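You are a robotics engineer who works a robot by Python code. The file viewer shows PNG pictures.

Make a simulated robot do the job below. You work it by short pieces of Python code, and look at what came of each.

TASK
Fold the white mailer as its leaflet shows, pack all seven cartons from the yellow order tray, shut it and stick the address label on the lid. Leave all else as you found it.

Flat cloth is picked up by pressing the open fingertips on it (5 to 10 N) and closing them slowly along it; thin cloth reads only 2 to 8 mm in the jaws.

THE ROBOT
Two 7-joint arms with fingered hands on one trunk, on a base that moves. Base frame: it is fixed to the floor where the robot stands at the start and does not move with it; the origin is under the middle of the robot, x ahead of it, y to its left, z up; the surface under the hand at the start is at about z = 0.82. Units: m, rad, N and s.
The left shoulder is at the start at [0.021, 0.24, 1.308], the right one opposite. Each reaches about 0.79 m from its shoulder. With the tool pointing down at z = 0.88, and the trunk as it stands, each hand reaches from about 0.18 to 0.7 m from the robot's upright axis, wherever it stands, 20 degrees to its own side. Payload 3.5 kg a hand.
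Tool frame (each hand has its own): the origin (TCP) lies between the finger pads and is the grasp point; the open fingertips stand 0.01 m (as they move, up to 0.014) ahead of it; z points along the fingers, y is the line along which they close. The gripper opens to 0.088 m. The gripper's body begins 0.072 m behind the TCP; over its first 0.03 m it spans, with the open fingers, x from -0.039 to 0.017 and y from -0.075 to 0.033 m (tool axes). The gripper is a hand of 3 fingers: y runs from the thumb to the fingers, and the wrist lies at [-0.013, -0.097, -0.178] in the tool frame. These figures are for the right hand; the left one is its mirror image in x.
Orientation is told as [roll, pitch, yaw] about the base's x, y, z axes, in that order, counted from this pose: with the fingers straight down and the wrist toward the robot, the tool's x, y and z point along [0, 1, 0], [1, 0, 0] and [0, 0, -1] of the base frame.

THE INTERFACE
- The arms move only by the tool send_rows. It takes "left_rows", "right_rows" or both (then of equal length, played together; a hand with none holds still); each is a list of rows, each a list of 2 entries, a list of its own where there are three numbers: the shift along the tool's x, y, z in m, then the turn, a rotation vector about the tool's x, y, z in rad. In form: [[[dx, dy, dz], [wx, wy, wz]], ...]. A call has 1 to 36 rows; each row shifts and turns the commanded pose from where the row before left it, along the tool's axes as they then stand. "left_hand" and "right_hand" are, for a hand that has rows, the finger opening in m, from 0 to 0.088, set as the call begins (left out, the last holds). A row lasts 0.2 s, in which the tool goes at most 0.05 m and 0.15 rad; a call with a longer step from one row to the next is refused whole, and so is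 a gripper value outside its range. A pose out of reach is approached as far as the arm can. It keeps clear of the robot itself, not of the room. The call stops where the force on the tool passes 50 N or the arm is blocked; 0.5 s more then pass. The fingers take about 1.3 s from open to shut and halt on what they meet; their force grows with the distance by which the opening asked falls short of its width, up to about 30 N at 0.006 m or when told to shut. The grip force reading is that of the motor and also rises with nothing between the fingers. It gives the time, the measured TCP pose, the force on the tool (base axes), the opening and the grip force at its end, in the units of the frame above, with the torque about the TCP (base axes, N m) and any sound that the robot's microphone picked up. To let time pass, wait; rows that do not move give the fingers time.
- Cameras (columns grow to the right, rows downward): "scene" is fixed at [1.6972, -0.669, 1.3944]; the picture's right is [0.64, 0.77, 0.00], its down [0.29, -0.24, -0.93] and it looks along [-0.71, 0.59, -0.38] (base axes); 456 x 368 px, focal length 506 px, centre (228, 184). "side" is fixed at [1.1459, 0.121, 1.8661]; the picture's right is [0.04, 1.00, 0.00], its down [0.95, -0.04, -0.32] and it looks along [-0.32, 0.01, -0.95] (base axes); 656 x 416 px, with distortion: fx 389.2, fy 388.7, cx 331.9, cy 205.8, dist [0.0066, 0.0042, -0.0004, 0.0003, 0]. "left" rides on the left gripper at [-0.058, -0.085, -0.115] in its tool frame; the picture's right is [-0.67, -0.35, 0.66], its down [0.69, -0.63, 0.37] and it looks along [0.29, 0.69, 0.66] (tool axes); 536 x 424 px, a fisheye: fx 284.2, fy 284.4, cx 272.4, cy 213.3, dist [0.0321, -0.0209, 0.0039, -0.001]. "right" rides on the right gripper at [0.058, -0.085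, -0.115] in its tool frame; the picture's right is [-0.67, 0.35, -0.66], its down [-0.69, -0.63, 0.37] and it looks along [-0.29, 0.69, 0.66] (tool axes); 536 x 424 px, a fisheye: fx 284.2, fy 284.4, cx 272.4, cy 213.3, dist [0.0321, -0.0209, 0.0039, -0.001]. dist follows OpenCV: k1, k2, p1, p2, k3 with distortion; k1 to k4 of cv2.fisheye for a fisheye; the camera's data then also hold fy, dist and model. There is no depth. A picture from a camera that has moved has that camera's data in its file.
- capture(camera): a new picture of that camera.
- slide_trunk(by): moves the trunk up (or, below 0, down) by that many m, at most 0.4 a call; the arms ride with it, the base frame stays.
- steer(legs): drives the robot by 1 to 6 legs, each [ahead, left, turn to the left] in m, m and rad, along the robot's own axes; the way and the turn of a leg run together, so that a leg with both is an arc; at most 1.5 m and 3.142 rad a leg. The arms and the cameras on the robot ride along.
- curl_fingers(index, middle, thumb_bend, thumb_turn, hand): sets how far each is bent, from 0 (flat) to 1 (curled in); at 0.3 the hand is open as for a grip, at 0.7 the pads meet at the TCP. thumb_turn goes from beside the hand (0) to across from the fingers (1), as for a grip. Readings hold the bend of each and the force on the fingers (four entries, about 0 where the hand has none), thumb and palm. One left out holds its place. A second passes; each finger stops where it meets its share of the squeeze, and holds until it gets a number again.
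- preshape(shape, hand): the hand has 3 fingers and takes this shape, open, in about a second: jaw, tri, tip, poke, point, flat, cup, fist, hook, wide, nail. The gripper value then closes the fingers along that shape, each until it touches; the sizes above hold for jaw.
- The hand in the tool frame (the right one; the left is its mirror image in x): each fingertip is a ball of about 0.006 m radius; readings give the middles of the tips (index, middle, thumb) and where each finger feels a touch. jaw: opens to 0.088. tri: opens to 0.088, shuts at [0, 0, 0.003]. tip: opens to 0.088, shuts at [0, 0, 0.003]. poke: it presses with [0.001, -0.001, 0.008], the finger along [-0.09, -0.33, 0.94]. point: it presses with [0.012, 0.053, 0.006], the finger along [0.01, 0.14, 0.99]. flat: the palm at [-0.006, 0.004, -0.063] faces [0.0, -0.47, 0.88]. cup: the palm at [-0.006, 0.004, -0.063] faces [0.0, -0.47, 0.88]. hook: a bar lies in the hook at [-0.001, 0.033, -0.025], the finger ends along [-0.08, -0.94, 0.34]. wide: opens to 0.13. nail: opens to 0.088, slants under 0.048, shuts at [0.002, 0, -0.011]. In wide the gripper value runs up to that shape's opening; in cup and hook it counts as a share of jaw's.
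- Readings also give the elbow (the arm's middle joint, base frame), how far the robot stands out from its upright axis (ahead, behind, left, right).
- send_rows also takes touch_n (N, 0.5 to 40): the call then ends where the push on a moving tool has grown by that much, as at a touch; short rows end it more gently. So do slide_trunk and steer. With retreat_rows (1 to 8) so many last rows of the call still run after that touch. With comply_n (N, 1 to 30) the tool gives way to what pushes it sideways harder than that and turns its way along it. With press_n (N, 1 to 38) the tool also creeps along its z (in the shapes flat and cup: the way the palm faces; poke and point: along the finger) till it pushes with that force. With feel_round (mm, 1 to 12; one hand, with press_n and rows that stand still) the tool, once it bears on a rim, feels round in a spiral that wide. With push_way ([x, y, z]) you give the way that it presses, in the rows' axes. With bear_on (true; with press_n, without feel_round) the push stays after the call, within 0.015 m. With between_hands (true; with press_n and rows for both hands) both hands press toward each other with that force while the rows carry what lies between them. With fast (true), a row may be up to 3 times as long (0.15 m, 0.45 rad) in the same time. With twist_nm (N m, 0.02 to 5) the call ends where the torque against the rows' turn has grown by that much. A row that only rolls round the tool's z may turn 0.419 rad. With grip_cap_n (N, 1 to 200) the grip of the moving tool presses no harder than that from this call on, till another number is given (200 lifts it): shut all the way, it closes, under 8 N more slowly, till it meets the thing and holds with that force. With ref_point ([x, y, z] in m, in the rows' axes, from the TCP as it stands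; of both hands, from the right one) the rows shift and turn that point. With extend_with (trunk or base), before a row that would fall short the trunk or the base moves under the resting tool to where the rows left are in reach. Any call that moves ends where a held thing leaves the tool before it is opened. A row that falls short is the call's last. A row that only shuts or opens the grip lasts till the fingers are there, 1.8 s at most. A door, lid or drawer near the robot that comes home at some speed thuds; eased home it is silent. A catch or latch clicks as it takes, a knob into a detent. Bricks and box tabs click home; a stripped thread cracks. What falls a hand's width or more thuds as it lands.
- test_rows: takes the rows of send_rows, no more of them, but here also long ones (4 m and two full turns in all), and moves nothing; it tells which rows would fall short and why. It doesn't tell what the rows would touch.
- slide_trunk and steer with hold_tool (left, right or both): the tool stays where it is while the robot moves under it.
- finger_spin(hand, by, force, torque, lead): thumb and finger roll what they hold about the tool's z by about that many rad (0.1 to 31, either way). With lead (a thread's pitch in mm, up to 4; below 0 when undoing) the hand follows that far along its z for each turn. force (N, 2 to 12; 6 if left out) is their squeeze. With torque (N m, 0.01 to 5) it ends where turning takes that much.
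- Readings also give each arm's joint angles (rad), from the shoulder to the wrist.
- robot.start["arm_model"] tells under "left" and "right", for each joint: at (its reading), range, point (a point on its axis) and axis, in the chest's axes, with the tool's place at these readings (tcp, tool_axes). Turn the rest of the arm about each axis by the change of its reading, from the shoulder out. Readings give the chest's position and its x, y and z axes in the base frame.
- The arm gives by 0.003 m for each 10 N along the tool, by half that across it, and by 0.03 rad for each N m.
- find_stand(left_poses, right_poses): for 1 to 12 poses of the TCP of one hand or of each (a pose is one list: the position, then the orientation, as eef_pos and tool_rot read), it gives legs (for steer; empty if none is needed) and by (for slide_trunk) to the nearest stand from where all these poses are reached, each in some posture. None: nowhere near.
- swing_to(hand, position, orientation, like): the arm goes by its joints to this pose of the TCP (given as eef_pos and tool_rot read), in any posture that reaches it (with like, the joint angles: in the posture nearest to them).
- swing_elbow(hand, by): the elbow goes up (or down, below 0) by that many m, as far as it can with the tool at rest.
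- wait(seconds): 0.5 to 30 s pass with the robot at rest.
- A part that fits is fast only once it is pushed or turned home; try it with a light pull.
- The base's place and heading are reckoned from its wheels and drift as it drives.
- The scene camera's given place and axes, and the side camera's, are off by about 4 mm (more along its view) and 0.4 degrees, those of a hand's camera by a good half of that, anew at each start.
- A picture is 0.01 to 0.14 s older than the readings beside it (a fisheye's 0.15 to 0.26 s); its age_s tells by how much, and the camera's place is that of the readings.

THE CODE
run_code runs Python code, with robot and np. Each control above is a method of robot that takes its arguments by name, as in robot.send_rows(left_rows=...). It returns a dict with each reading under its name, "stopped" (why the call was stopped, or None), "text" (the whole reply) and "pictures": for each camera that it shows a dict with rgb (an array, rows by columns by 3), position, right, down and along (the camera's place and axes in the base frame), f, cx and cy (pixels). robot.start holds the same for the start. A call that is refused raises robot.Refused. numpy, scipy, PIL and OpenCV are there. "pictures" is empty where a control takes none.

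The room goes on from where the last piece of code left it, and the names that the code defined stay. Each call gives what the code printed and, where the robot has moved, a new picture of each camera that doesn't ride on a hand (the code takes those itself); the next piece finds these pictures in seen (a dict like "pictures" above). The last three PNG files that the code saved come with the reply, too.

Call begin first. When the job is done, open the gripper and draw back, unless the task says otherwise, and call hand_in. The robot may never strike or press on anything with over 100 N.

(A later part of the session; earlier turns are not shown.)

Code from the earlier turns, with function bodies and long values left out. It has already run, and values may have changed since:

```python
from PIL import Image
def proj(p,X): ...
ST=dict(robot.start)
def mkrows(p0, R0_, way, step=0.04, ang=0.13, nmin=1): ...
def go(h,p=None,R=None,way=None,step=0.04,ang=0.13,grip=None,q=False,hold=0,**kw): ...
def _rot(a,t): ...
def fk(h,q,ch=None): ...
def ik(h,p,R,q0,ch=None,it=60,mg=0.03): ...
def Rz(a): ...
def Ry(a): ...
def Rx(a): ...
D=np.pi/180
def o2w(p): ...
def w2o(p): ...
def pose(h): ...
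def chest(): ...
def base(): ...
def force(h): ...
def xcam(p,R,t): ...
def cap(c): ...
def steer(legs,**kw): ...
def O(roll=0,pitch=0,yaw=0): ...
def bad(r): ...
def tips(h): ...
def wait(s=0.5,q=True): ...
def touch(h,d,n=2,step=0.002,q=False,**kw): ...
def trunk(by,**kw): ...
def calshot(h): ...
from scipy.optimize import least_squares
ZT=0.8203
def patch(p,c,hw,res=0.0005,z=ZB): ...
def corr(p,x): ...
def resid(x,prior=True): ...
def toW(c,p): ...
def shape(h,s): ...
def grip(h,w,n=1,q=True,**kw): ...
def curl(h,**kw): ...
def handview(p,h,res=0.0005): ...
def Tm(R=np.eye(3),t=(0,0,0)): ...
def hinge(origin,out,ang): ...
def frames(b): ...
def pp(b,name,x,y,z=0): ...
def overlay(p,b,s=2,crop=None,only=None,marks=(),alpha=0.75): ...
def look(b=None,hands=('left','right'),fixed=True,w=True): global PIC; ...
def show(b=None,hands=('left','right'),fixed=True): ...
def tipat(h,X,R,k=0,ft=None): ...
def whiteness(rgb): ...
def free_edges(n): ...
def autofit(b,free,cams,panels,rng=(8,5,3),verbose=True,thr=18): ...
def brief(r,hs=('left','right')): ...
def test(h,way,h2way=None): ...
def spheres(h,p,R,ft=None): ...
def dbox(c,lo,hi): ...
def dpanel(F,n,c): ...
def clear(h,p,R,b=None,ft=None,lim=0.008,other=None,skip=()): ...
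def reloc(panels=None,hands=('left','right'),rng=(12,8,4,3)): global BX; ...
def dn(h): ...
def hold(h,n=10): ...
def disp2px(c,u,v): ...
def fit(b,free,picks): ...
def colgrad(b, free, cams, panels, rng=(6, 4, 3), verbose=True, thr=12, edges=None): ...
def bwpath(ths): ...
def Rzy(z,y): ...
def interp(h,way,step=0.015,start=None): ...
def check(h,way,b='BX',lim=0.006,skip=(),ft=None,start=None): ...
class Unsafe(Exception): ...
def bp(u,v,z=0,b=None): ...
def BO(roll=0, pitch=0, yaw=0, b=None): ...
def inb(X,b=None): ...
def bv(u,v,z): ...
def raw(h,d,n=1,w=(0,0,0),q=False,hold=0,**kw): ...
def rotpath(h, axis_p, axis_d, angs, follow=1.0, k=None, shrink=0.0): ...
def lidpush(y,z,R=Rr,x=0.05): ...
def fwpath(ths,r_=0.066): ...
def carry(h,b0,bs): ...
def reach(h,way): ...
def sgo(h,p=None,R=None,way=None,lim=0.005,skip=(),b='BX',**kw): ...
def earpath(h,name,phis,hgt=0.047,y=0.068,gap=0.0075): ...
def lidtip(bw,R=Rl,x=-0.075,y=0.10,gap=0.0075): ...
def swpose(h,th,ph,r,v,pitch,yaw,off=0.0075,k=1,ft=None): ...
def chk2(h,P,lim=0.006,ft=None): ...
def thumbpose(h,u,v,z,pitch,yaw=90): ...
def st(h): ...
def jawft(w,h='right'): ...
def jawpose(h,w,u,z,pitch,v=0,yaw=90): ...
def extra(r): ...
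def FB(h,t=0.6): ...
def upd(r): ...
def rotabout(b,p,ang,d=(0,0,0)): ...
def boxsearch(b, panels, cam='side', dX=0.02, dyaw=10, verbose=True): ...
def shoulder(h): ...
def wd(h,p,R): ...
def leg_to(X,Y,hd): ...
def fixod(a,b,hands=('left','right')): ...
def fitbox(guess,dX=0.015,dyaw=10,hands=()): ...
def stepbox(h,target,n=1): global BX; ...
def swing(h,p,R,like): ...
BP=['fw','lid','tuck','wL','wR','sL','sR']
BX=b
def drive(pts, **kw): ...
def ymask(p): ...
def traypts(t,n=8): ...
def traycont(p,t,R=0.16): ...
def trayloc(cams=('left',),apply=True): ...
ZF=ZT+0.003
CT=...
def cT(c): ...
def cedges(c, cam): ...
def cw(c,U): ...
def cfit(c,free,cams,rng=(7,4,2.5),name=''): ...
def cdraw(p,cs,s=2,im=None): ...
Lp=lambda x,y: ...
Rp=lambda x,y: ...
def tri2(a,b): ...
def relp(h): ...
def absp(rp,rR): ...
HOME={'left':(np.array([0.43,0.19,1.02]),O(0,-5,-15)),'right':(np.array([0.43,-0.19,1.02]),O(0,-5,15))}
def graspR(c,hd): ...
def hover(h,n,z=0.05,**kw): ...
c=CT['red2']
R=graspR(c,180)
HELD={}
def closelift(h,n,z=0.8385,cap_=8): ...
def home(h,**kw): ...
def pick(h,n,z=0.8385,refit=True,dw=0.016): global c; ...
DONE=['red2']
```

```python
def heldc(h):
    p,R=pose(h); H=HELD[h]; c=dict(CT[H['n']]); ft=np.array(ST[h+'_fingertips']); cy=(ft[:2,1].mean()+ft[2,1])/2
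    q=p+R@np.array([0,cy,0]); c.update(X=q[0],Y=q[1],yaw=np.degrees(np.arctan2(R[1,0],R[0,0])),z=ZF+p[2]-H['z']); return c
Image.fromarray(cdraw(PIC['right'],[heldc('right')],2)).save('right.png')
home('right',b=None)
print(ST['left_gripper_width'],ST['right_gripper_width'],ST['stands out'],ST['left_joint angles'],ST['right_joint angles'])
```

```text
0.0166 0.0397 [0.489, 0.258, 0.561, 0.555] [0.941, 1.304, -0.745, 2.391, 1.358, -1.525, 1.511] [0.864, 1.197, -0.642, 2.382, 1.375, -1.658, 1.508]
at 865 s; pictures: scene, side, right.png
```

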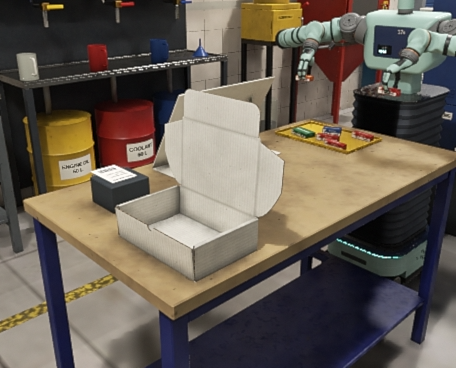

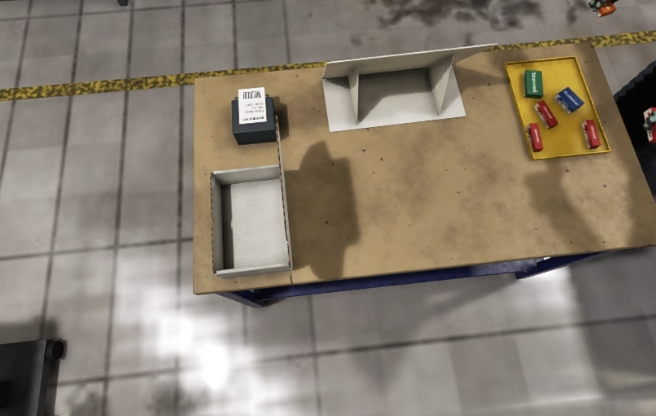

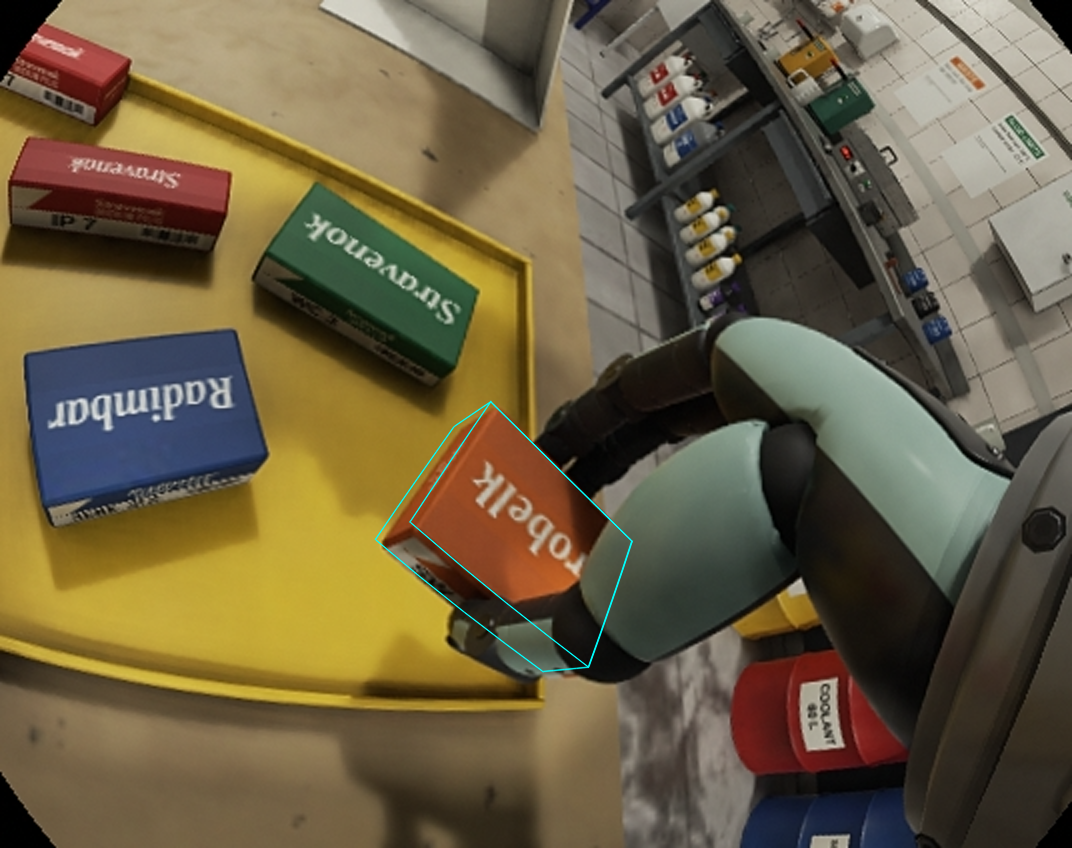

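```python
import inspect
print(base(), chest())
print(HOME, HELD, CT, BX)
```

```text
[ 1.6239  0.4305 -3.1398] (array([1.62352006, 0.43258825, 1.1864    ]), array([[-9.94873775e-01, -2.02561054e-04, -1.00947606e-01],
       [ 1.44396373e-04, -9.99974424e-01,  2.97188135e-05],
       [-1.00900000e-01,  0.00000000e+00,  9.94900000e-01]]))
{'left': (array([0.43, 0.19, 1.02]), array([[ 2.58819045e-01,  9.62250187e-01,  8.41859828e-02],
       [ 9.65925826e-01, -2.57834160e-01, -2.25575661e-02],
       [ 1.73472348e-18,  8.71557427e-02, -9.96194698e-01]])), 'right': (array([ 0.43, -0.19,  1.02]), array([[-2.58819045e-01,  9.62250187e-01,  8.41859828e-02],
       [ 9.65925826e-01,  2.57834160e-01,  2.25575661e-02],
       [-1.73472348e-18,  8.71557427e-02, -9.96194698e-01]]))} {'left': {'n': 'red2', 'z': np.float64(0.8381)}, 'right': {'n': 'orange', 'z': np.float64(0.8364)}} {'orange': {'X': np.float64(1.1797096729953893), 'Y': np.float64(0.53851958893293), 'yaw': np.float64(59.68293495883116), 'L': 0.06, 'W': 0.043, 'H': 0.018}, 'blue': {'X': np.float64(1.14889303084686), 'Y': np.float64(0.4405945324213639), 'yaw': np.float64(116.15730236328776), 'L': 0.07, 'W': 0.044, 'H': 0.024}, 'green': {'X': np.float64(1.0599831927592847), 'Y': np.float64(0.5129614996401433), 'yaw': np.float64(76.81589560891635), 'L': 0.087, 'W': 0.049, 'H': 0.021}, 'red1': {'X': 1.1775567813898842, 'Y': 0.31972639805297587, 'yaw': 84.49432078157908, 'L': 0.0845, 'W': 0.023, 'H': 0.023}, 'red2': {'X': 1.1021354484504111, 'Y': 0.3024917440602332, 'yaw': 32.482852838707764, 'L': 0.0845, 'W': 0.023, 'H': 0.023}, 'red3': {'X': 1.0657380725802679, 'Y': 0.4003125463699508, 'yaw': 104.05717348635426, 'L': 0.0845, 'W': 0.023, 'H': 0.023}, 'red4': {'X': 1.0109907254663497, 'Y': 0.3288074360764955, 'yaw': 85.25113726653866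, 'L': 0.0845, 'W': 0.023, 'H': 0.023}} {'X': 0.1758393347743295, 'Y': 0.1611175607666944, 'yaw': 270.85988297537176, 'z': 0.0, 'fw': 88.55431337745016, 'bw': 86.47199442074914, 'lid': -1.3349256666524565, 'tuck': -1, 'wL': 0, 'wR': 0, 'eFL': 89.08402999530358, 'eFR': 89.40913834192186, 'eBL': 89, 'eBR': 88, 'sL': 90, 'sR': 90, 'iL': 180, 'iR': 180}
at 865 s; pictures: none, as the robot has not moved
```

```python
drive([(1.68,0.43,180),(1.68,1.2,180),(1.62,1.22,-110)])
look(None,hands=('left','right'),fixed=False)
try: trayloc(('left',),apply=False)
except Exception as e: print(e)
print(ST['left_gripper_width'],ST['right_gripper_width'])
```

```text
t=866 base [1.682 0.434] -180.1 None []
t=870 base [1.68  1.208] -180.8 None []
t=874 base [1.62 1.22] -112.1 None []
tray seen 1080 453 252 349 -1.8
0.0155 0.0387
at 875 s; pictures: scene, side, left.png, right.png
```

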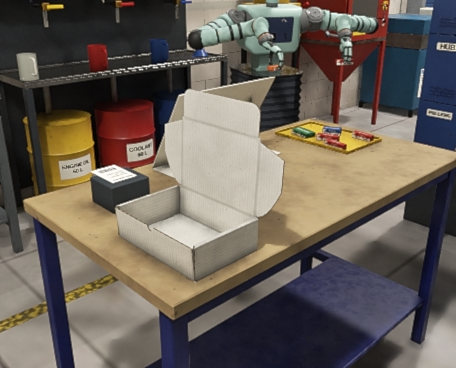

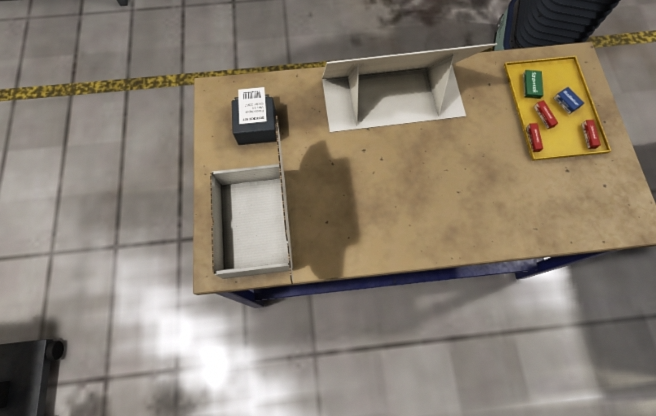

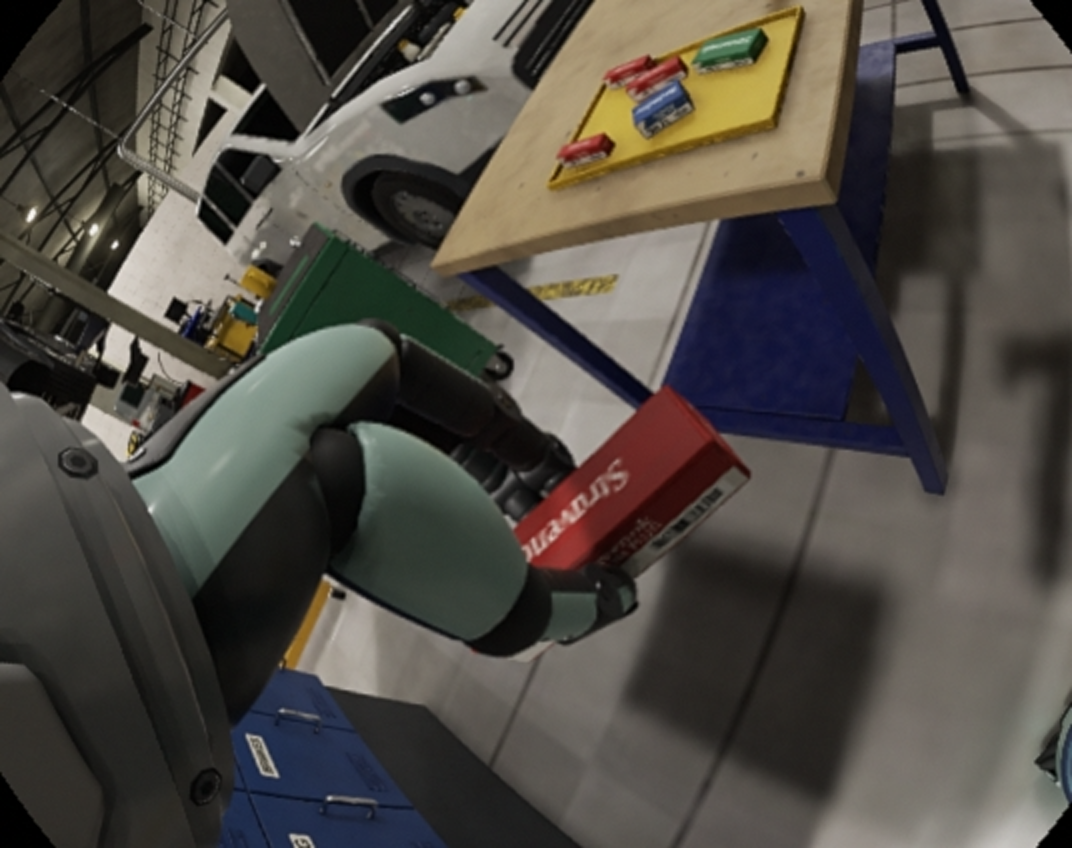

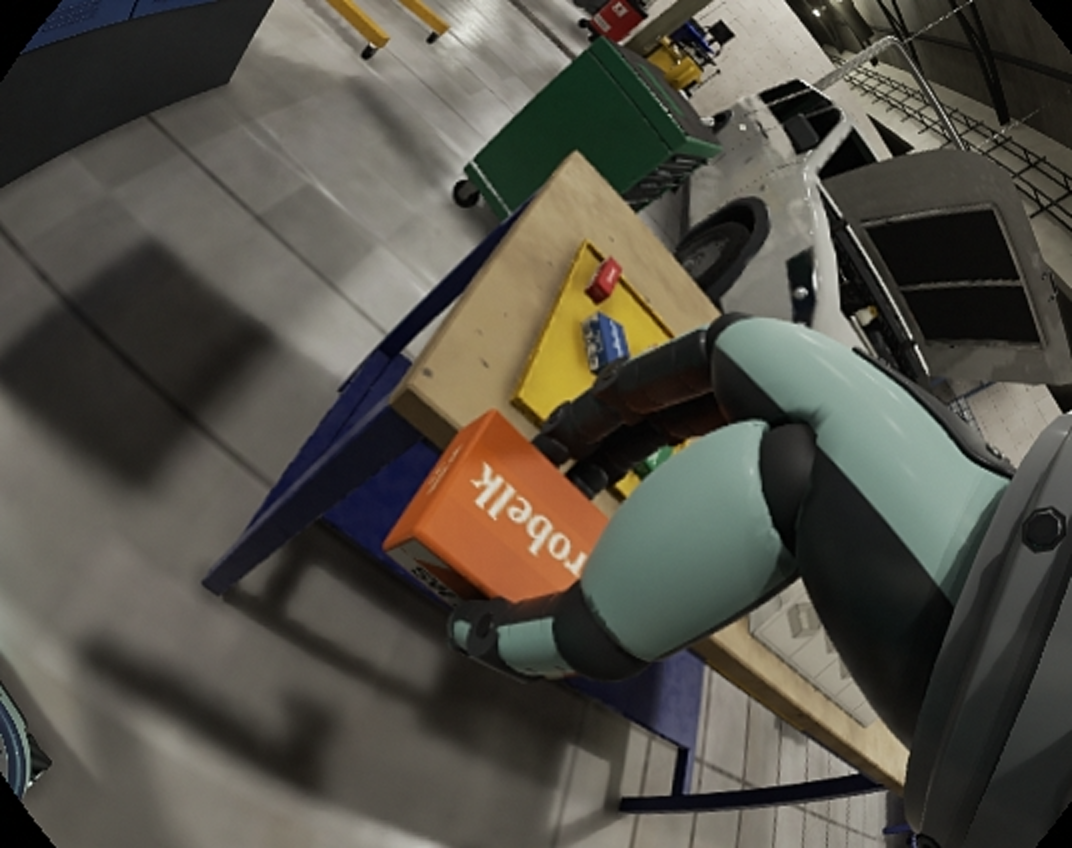

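```python
trayloc(('left',),apply=True)
drive([(1.62,1.22,0),(-0.45,1.2,0)])
look('BX' if False else BX,hands=('left','right'),fixed=False)
print(ST['left_gripper_width'],ST['right_gripper_width'])
```

```text
tray seen 1080 453 252 349 -1.8
base [ 1.6273  1.2151 -1.9289]
t=880 base [1.617 1.213] -2.2 None []
t=891 base [-0.453  1.196] -0.6 None []
0.0149 0.0387
at 892 s; pictures: scene, side, left.png, right.png
```

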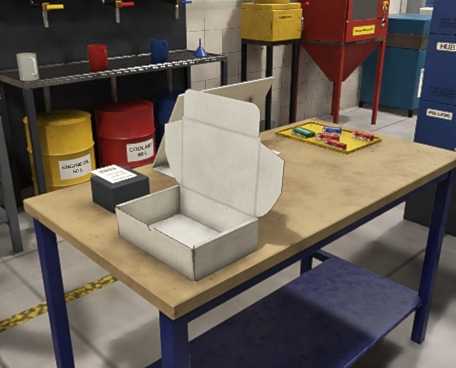

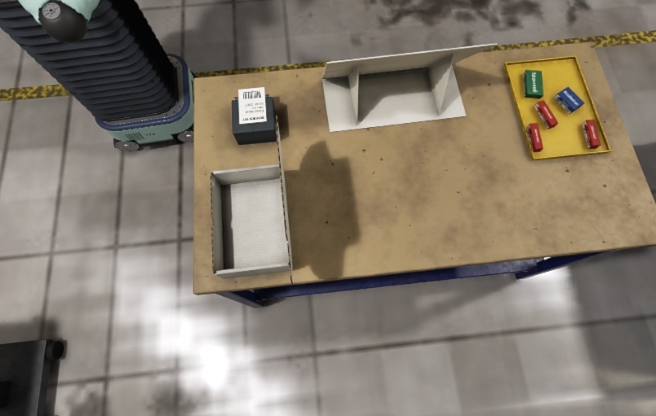

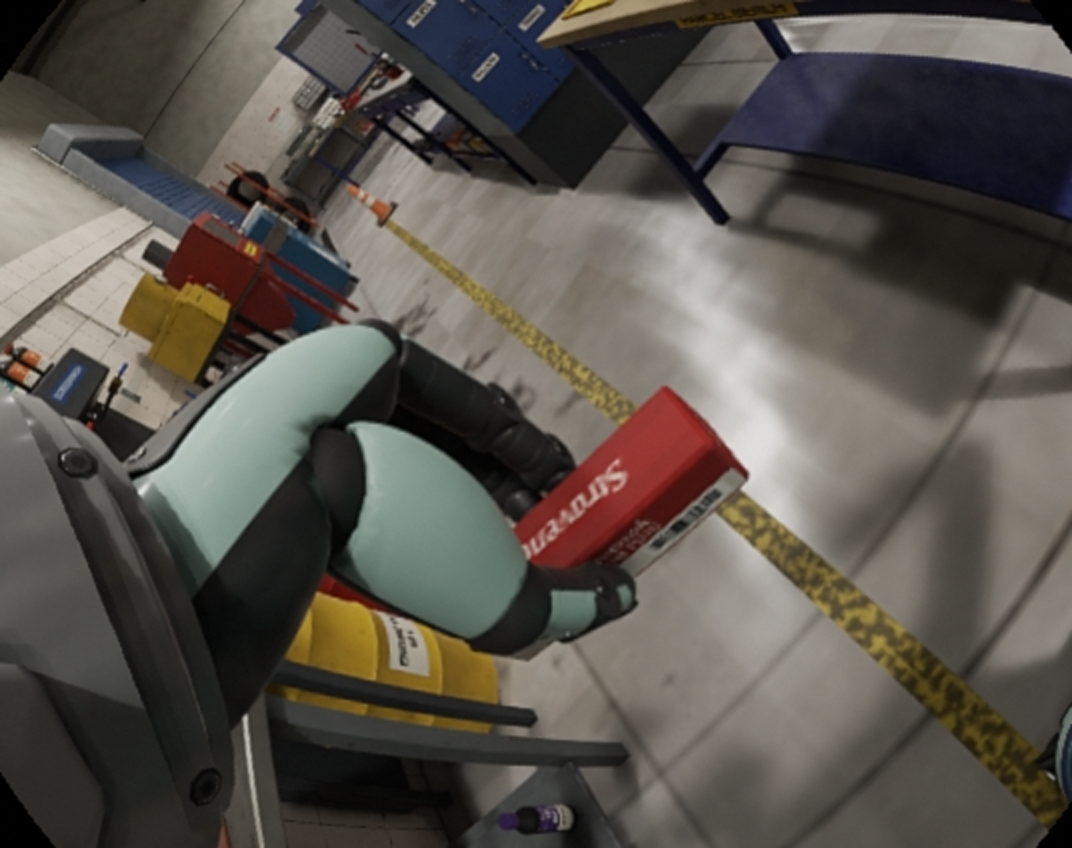

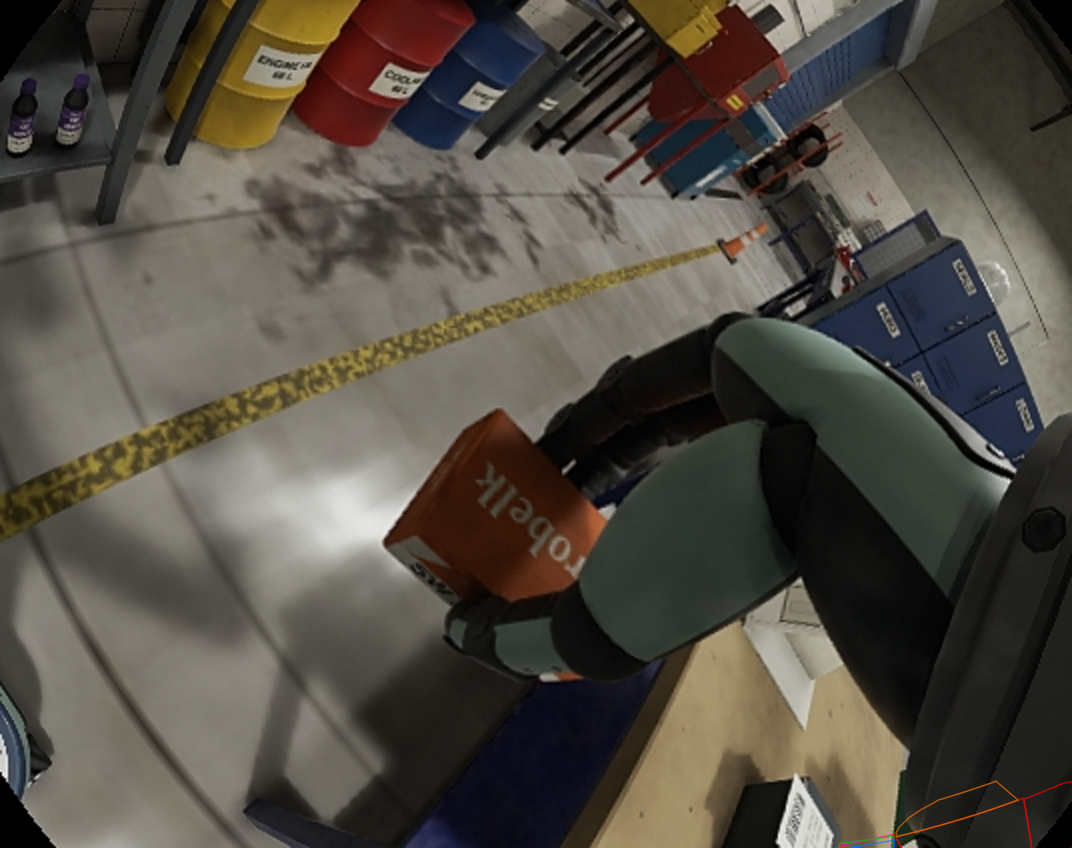

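```python
drive([(-0.45,0.15,0)])
look(BX,hands=('left','right'),fixed=False)
print(ST['left_gripper_width'],ST['right_gripper_width'])
```

```text
t=897 base [-0.454  0.131] -1.5 None []
0.0161 0.0384
at 898 s; pictures: scene, side, left.png, right.png
```

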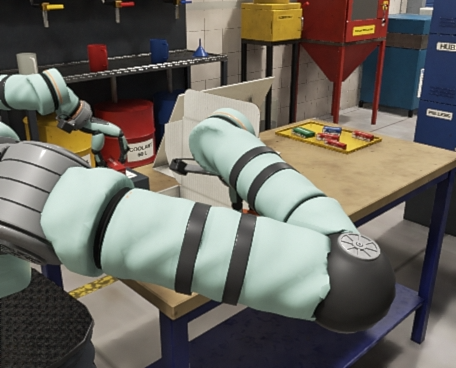

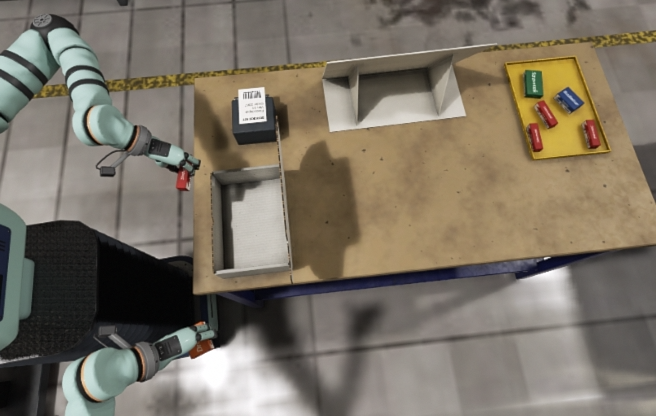

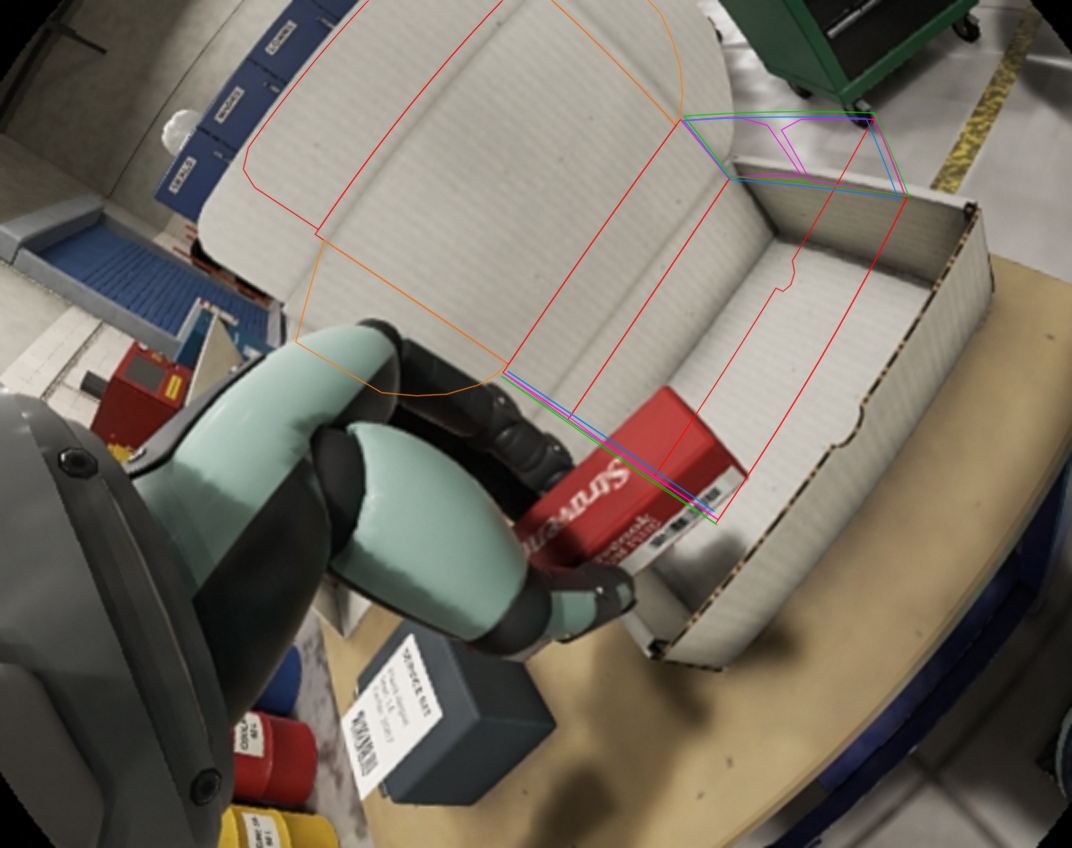

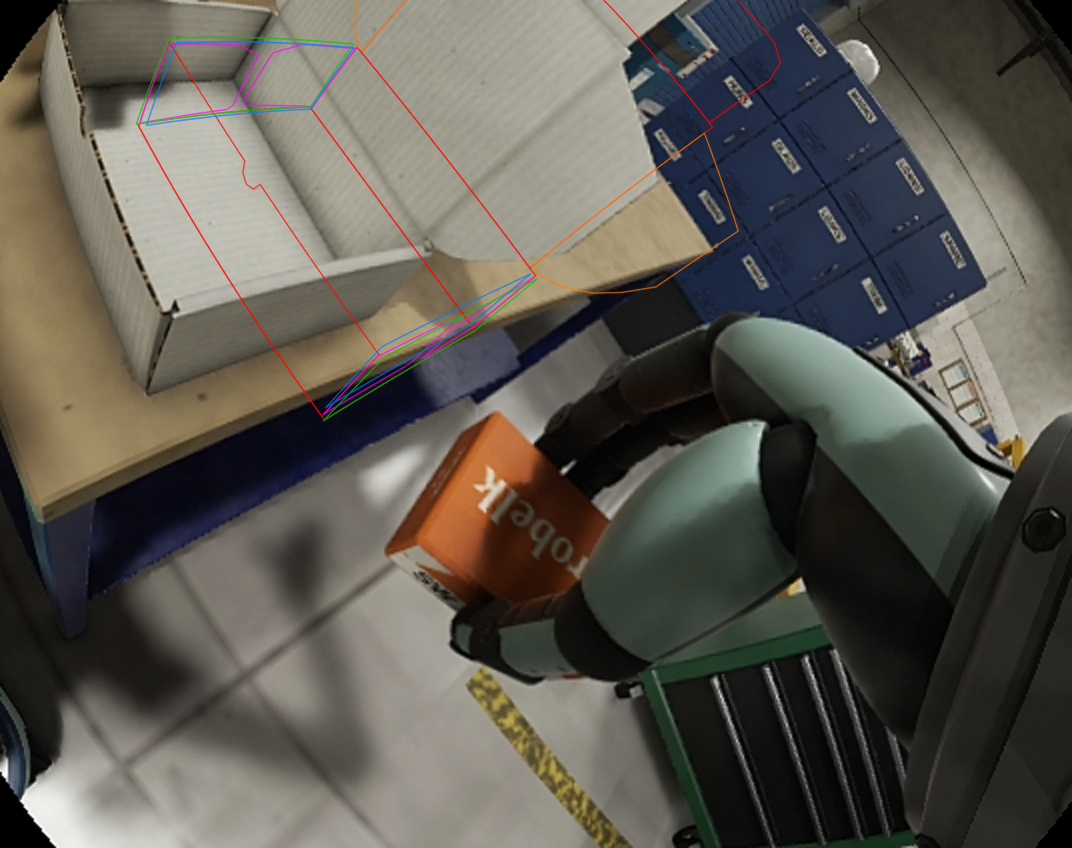

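```python
def ptsfit(C,b0=None):
    b0=b0 or BX
    def res(x):
        out=[]
        for c,uvz,px in C:
            P=np.array([x[0],x[1],ZT])+Rz(x[2]*D)@np.array(uvz)
            out+=list(proj(PIC[c],P[None])[0]-np.array(px)/2)
        return out
    s=least_squares(res,[b0['X'],b0['Y'],b0['yaw']]); print(np.round(s.x,4),np.round(s.fun,1))
    return dict(b0,X=s.x[0],Y=s.x[1],yaw=s.x[2])
b=ptsfit([('left',(0.138,-0.092,0.079),(972,207)),('left',(-0.138,-0.092,0.079),(657,655)),('left',(-0.138,-0.092,0),(722,669)),('left',(0.135,0.09,0.079),(733,162)),
 ('right',(0.138,-0.092,0.079),(172,312)),('right',(0.138,-0.092,0),(149,392)),('right',(0.135,0.09,0.079),(428,248))])
b=colgrad(b,['X','Y','yaw'],['left','right'],BP)
show(b,('left','right'),False)
```

```text
[9.610000e-02 2.183000e-01 2.658169e+02] [ 0.1 -0.7 -2.2 -0.3  1.5  0.7  1.  -0.2  1.9 -0.2 -1.   0.6 -1.6 -0.4]
{'X': 0.093, 'Y': 0.22, 'yaw': 265.7} n [103, 86] med 0.77
at 898 s; pictures: left.png, right.png
```

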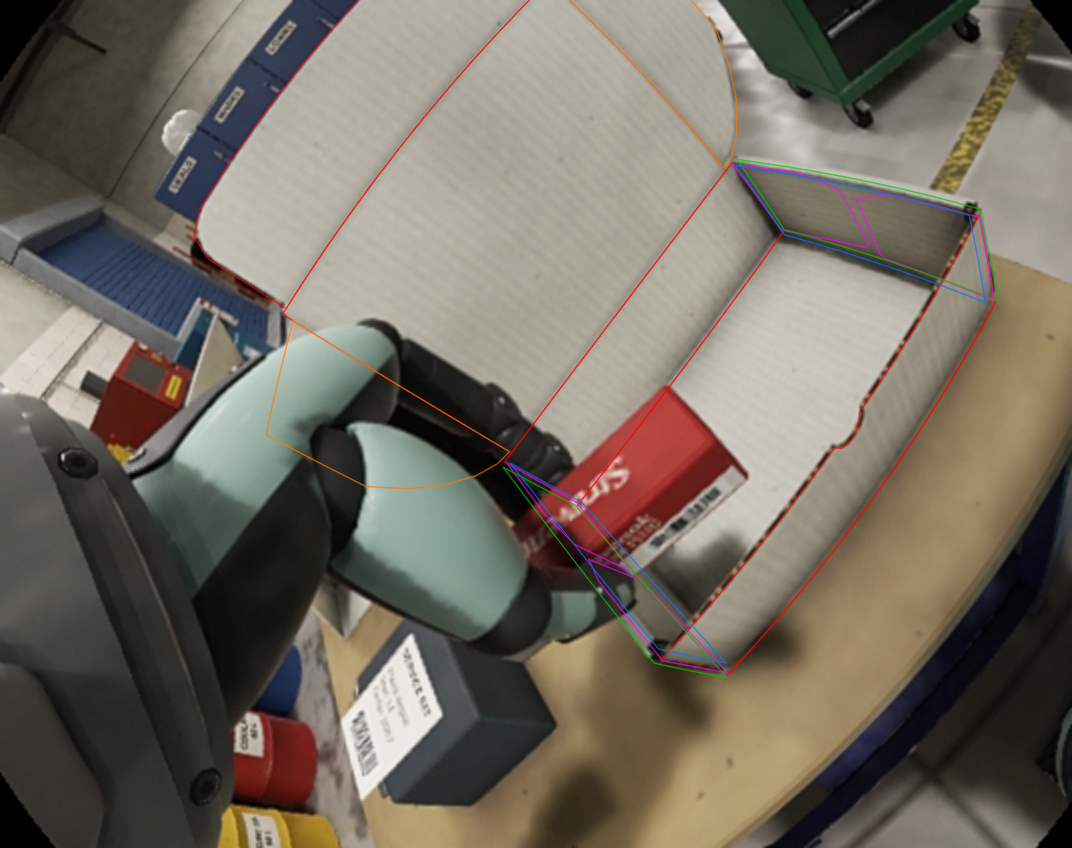

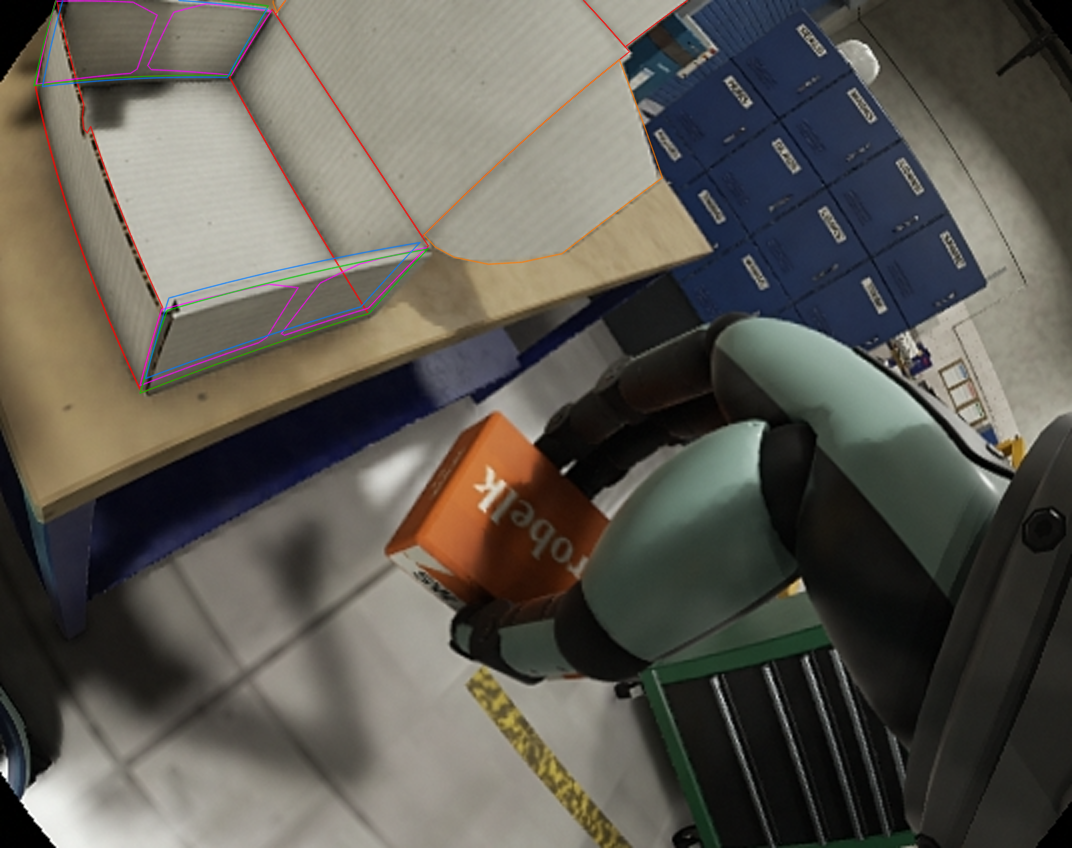

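```python
fixod(BX,b)
drive([(-0.32,0.15,0)])
look(BX,fixed=False)
b=colgrad(BX,['X','Y','yaw'],['left','right'],BP)
fixod(BX,b); show(BX,('left','right'),False)
```

```text
base [-0.3609  0.0231  0.0637]
t=900 base [-0.319  0.154] -0.1 None []
{'X': 0.1745, 'Y': 0.159, 'yaw': 270.4} n [65, 77] med 0.49
base [-0.3178  0.1518  0.0073]
at 901 s; pictures: scene, side, left.png, right.png
```

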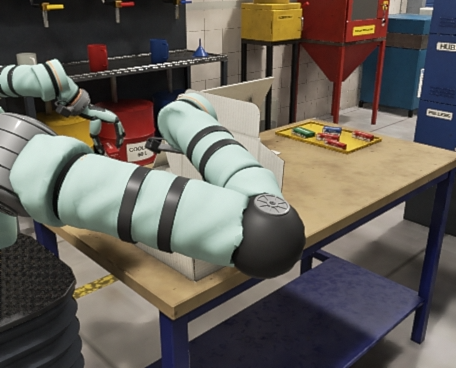

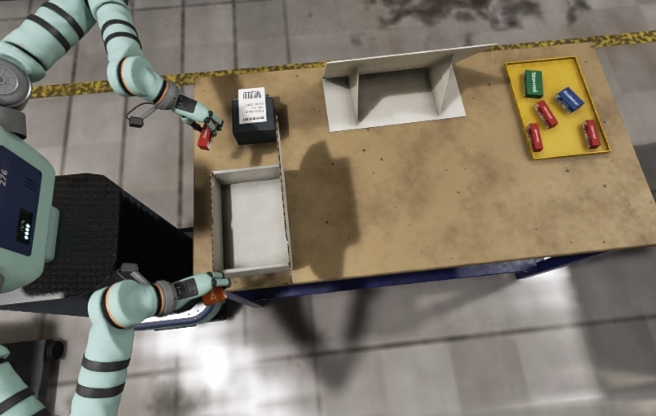

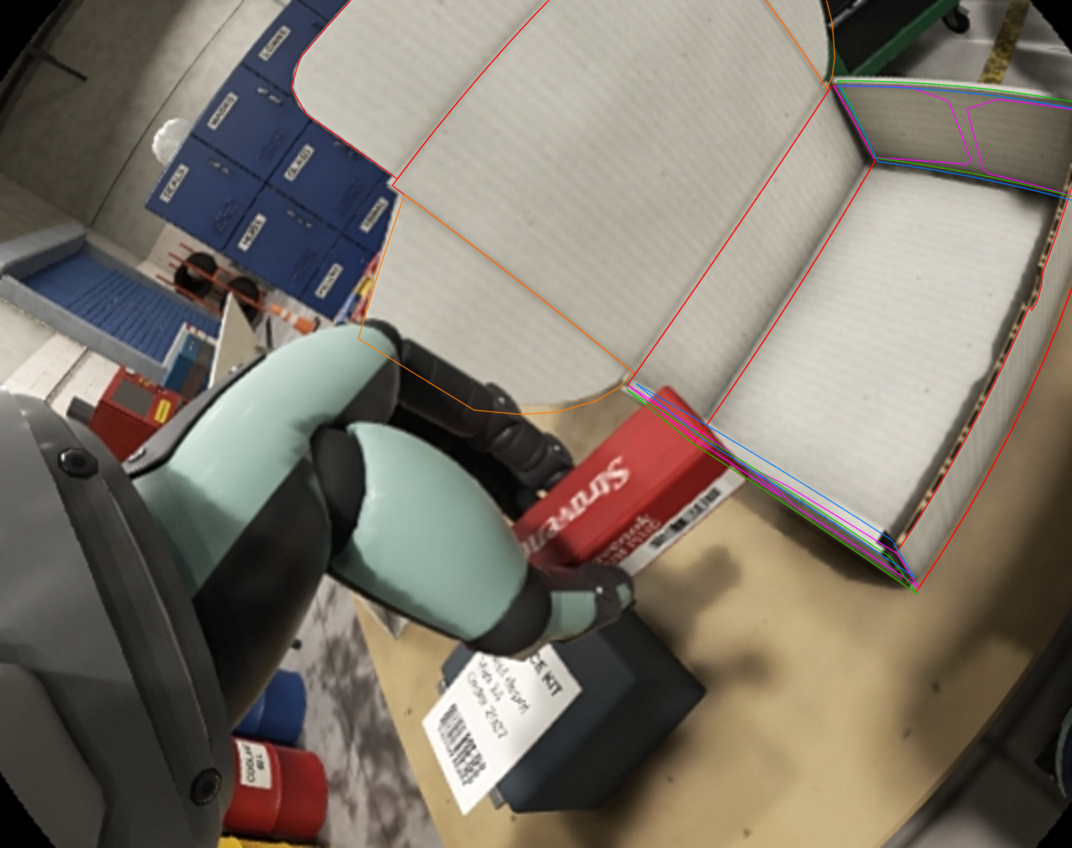

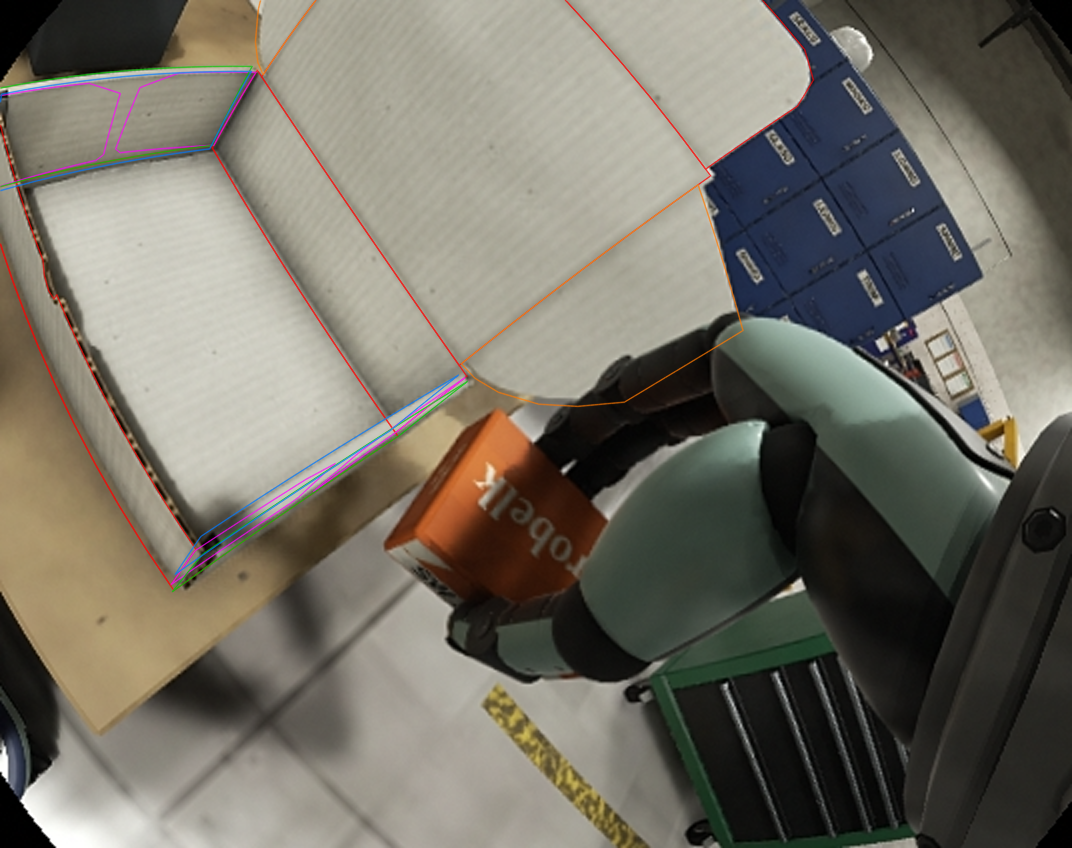

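```python
def placeway(h,u,v,z=0.115,yaw=0):
    R=BO(0,0,yaw); ft=np.array(ST[h+'_fingertips']); cy=(ft[:2,1].mean()+ft[2,1])/2
    return bp(u,v,z)-R[:,1]*cy,R
h='right'
P,R=placeway(h,-0.0085,0.040)
print(check(h,[(P,R),(np.r_[P[:2],0.835],R)]),reach(h,[(P,R),(np.r_[P[:2],0.835],R)]))
sgo(h,way=[(bp(0.02,0.0,0.17),R),(P,R)],step=0.025,ang=0.08)
look(BX,hands=('right','left'),fixed=False)
Image.fromarray(cdraw(PIC[h],[heldc(h)],2)).save('held.png')
```

```text
{'idx/bw': 3, 'idx/lid': 5, 'mid/bw': 3, 'mid/lid': 6, 'idxT/table': 5, 'idxT/base': 3, 'midT/table': 5, 'midT/base': 2, 'thmT/base': 4} None
t=903.9 stop=None
 r p=[0.2174, 0.1708, 0.9345] rpy=[0.0, 0.1, 0.9] F=[-0.0, -0.7, -0.5] w=0.0388 g=7.9 ff=[5.2, 2.6, 0.1, 0.0, 7.9, 0.1] q=[1.24, 0.42, -1.07, 1.59, 1.16, -1.84, 1.87] el=[0.03, -0.12, 1.09]
at 904 s; pictures: scene, side, right.png, left.png, held.png
```

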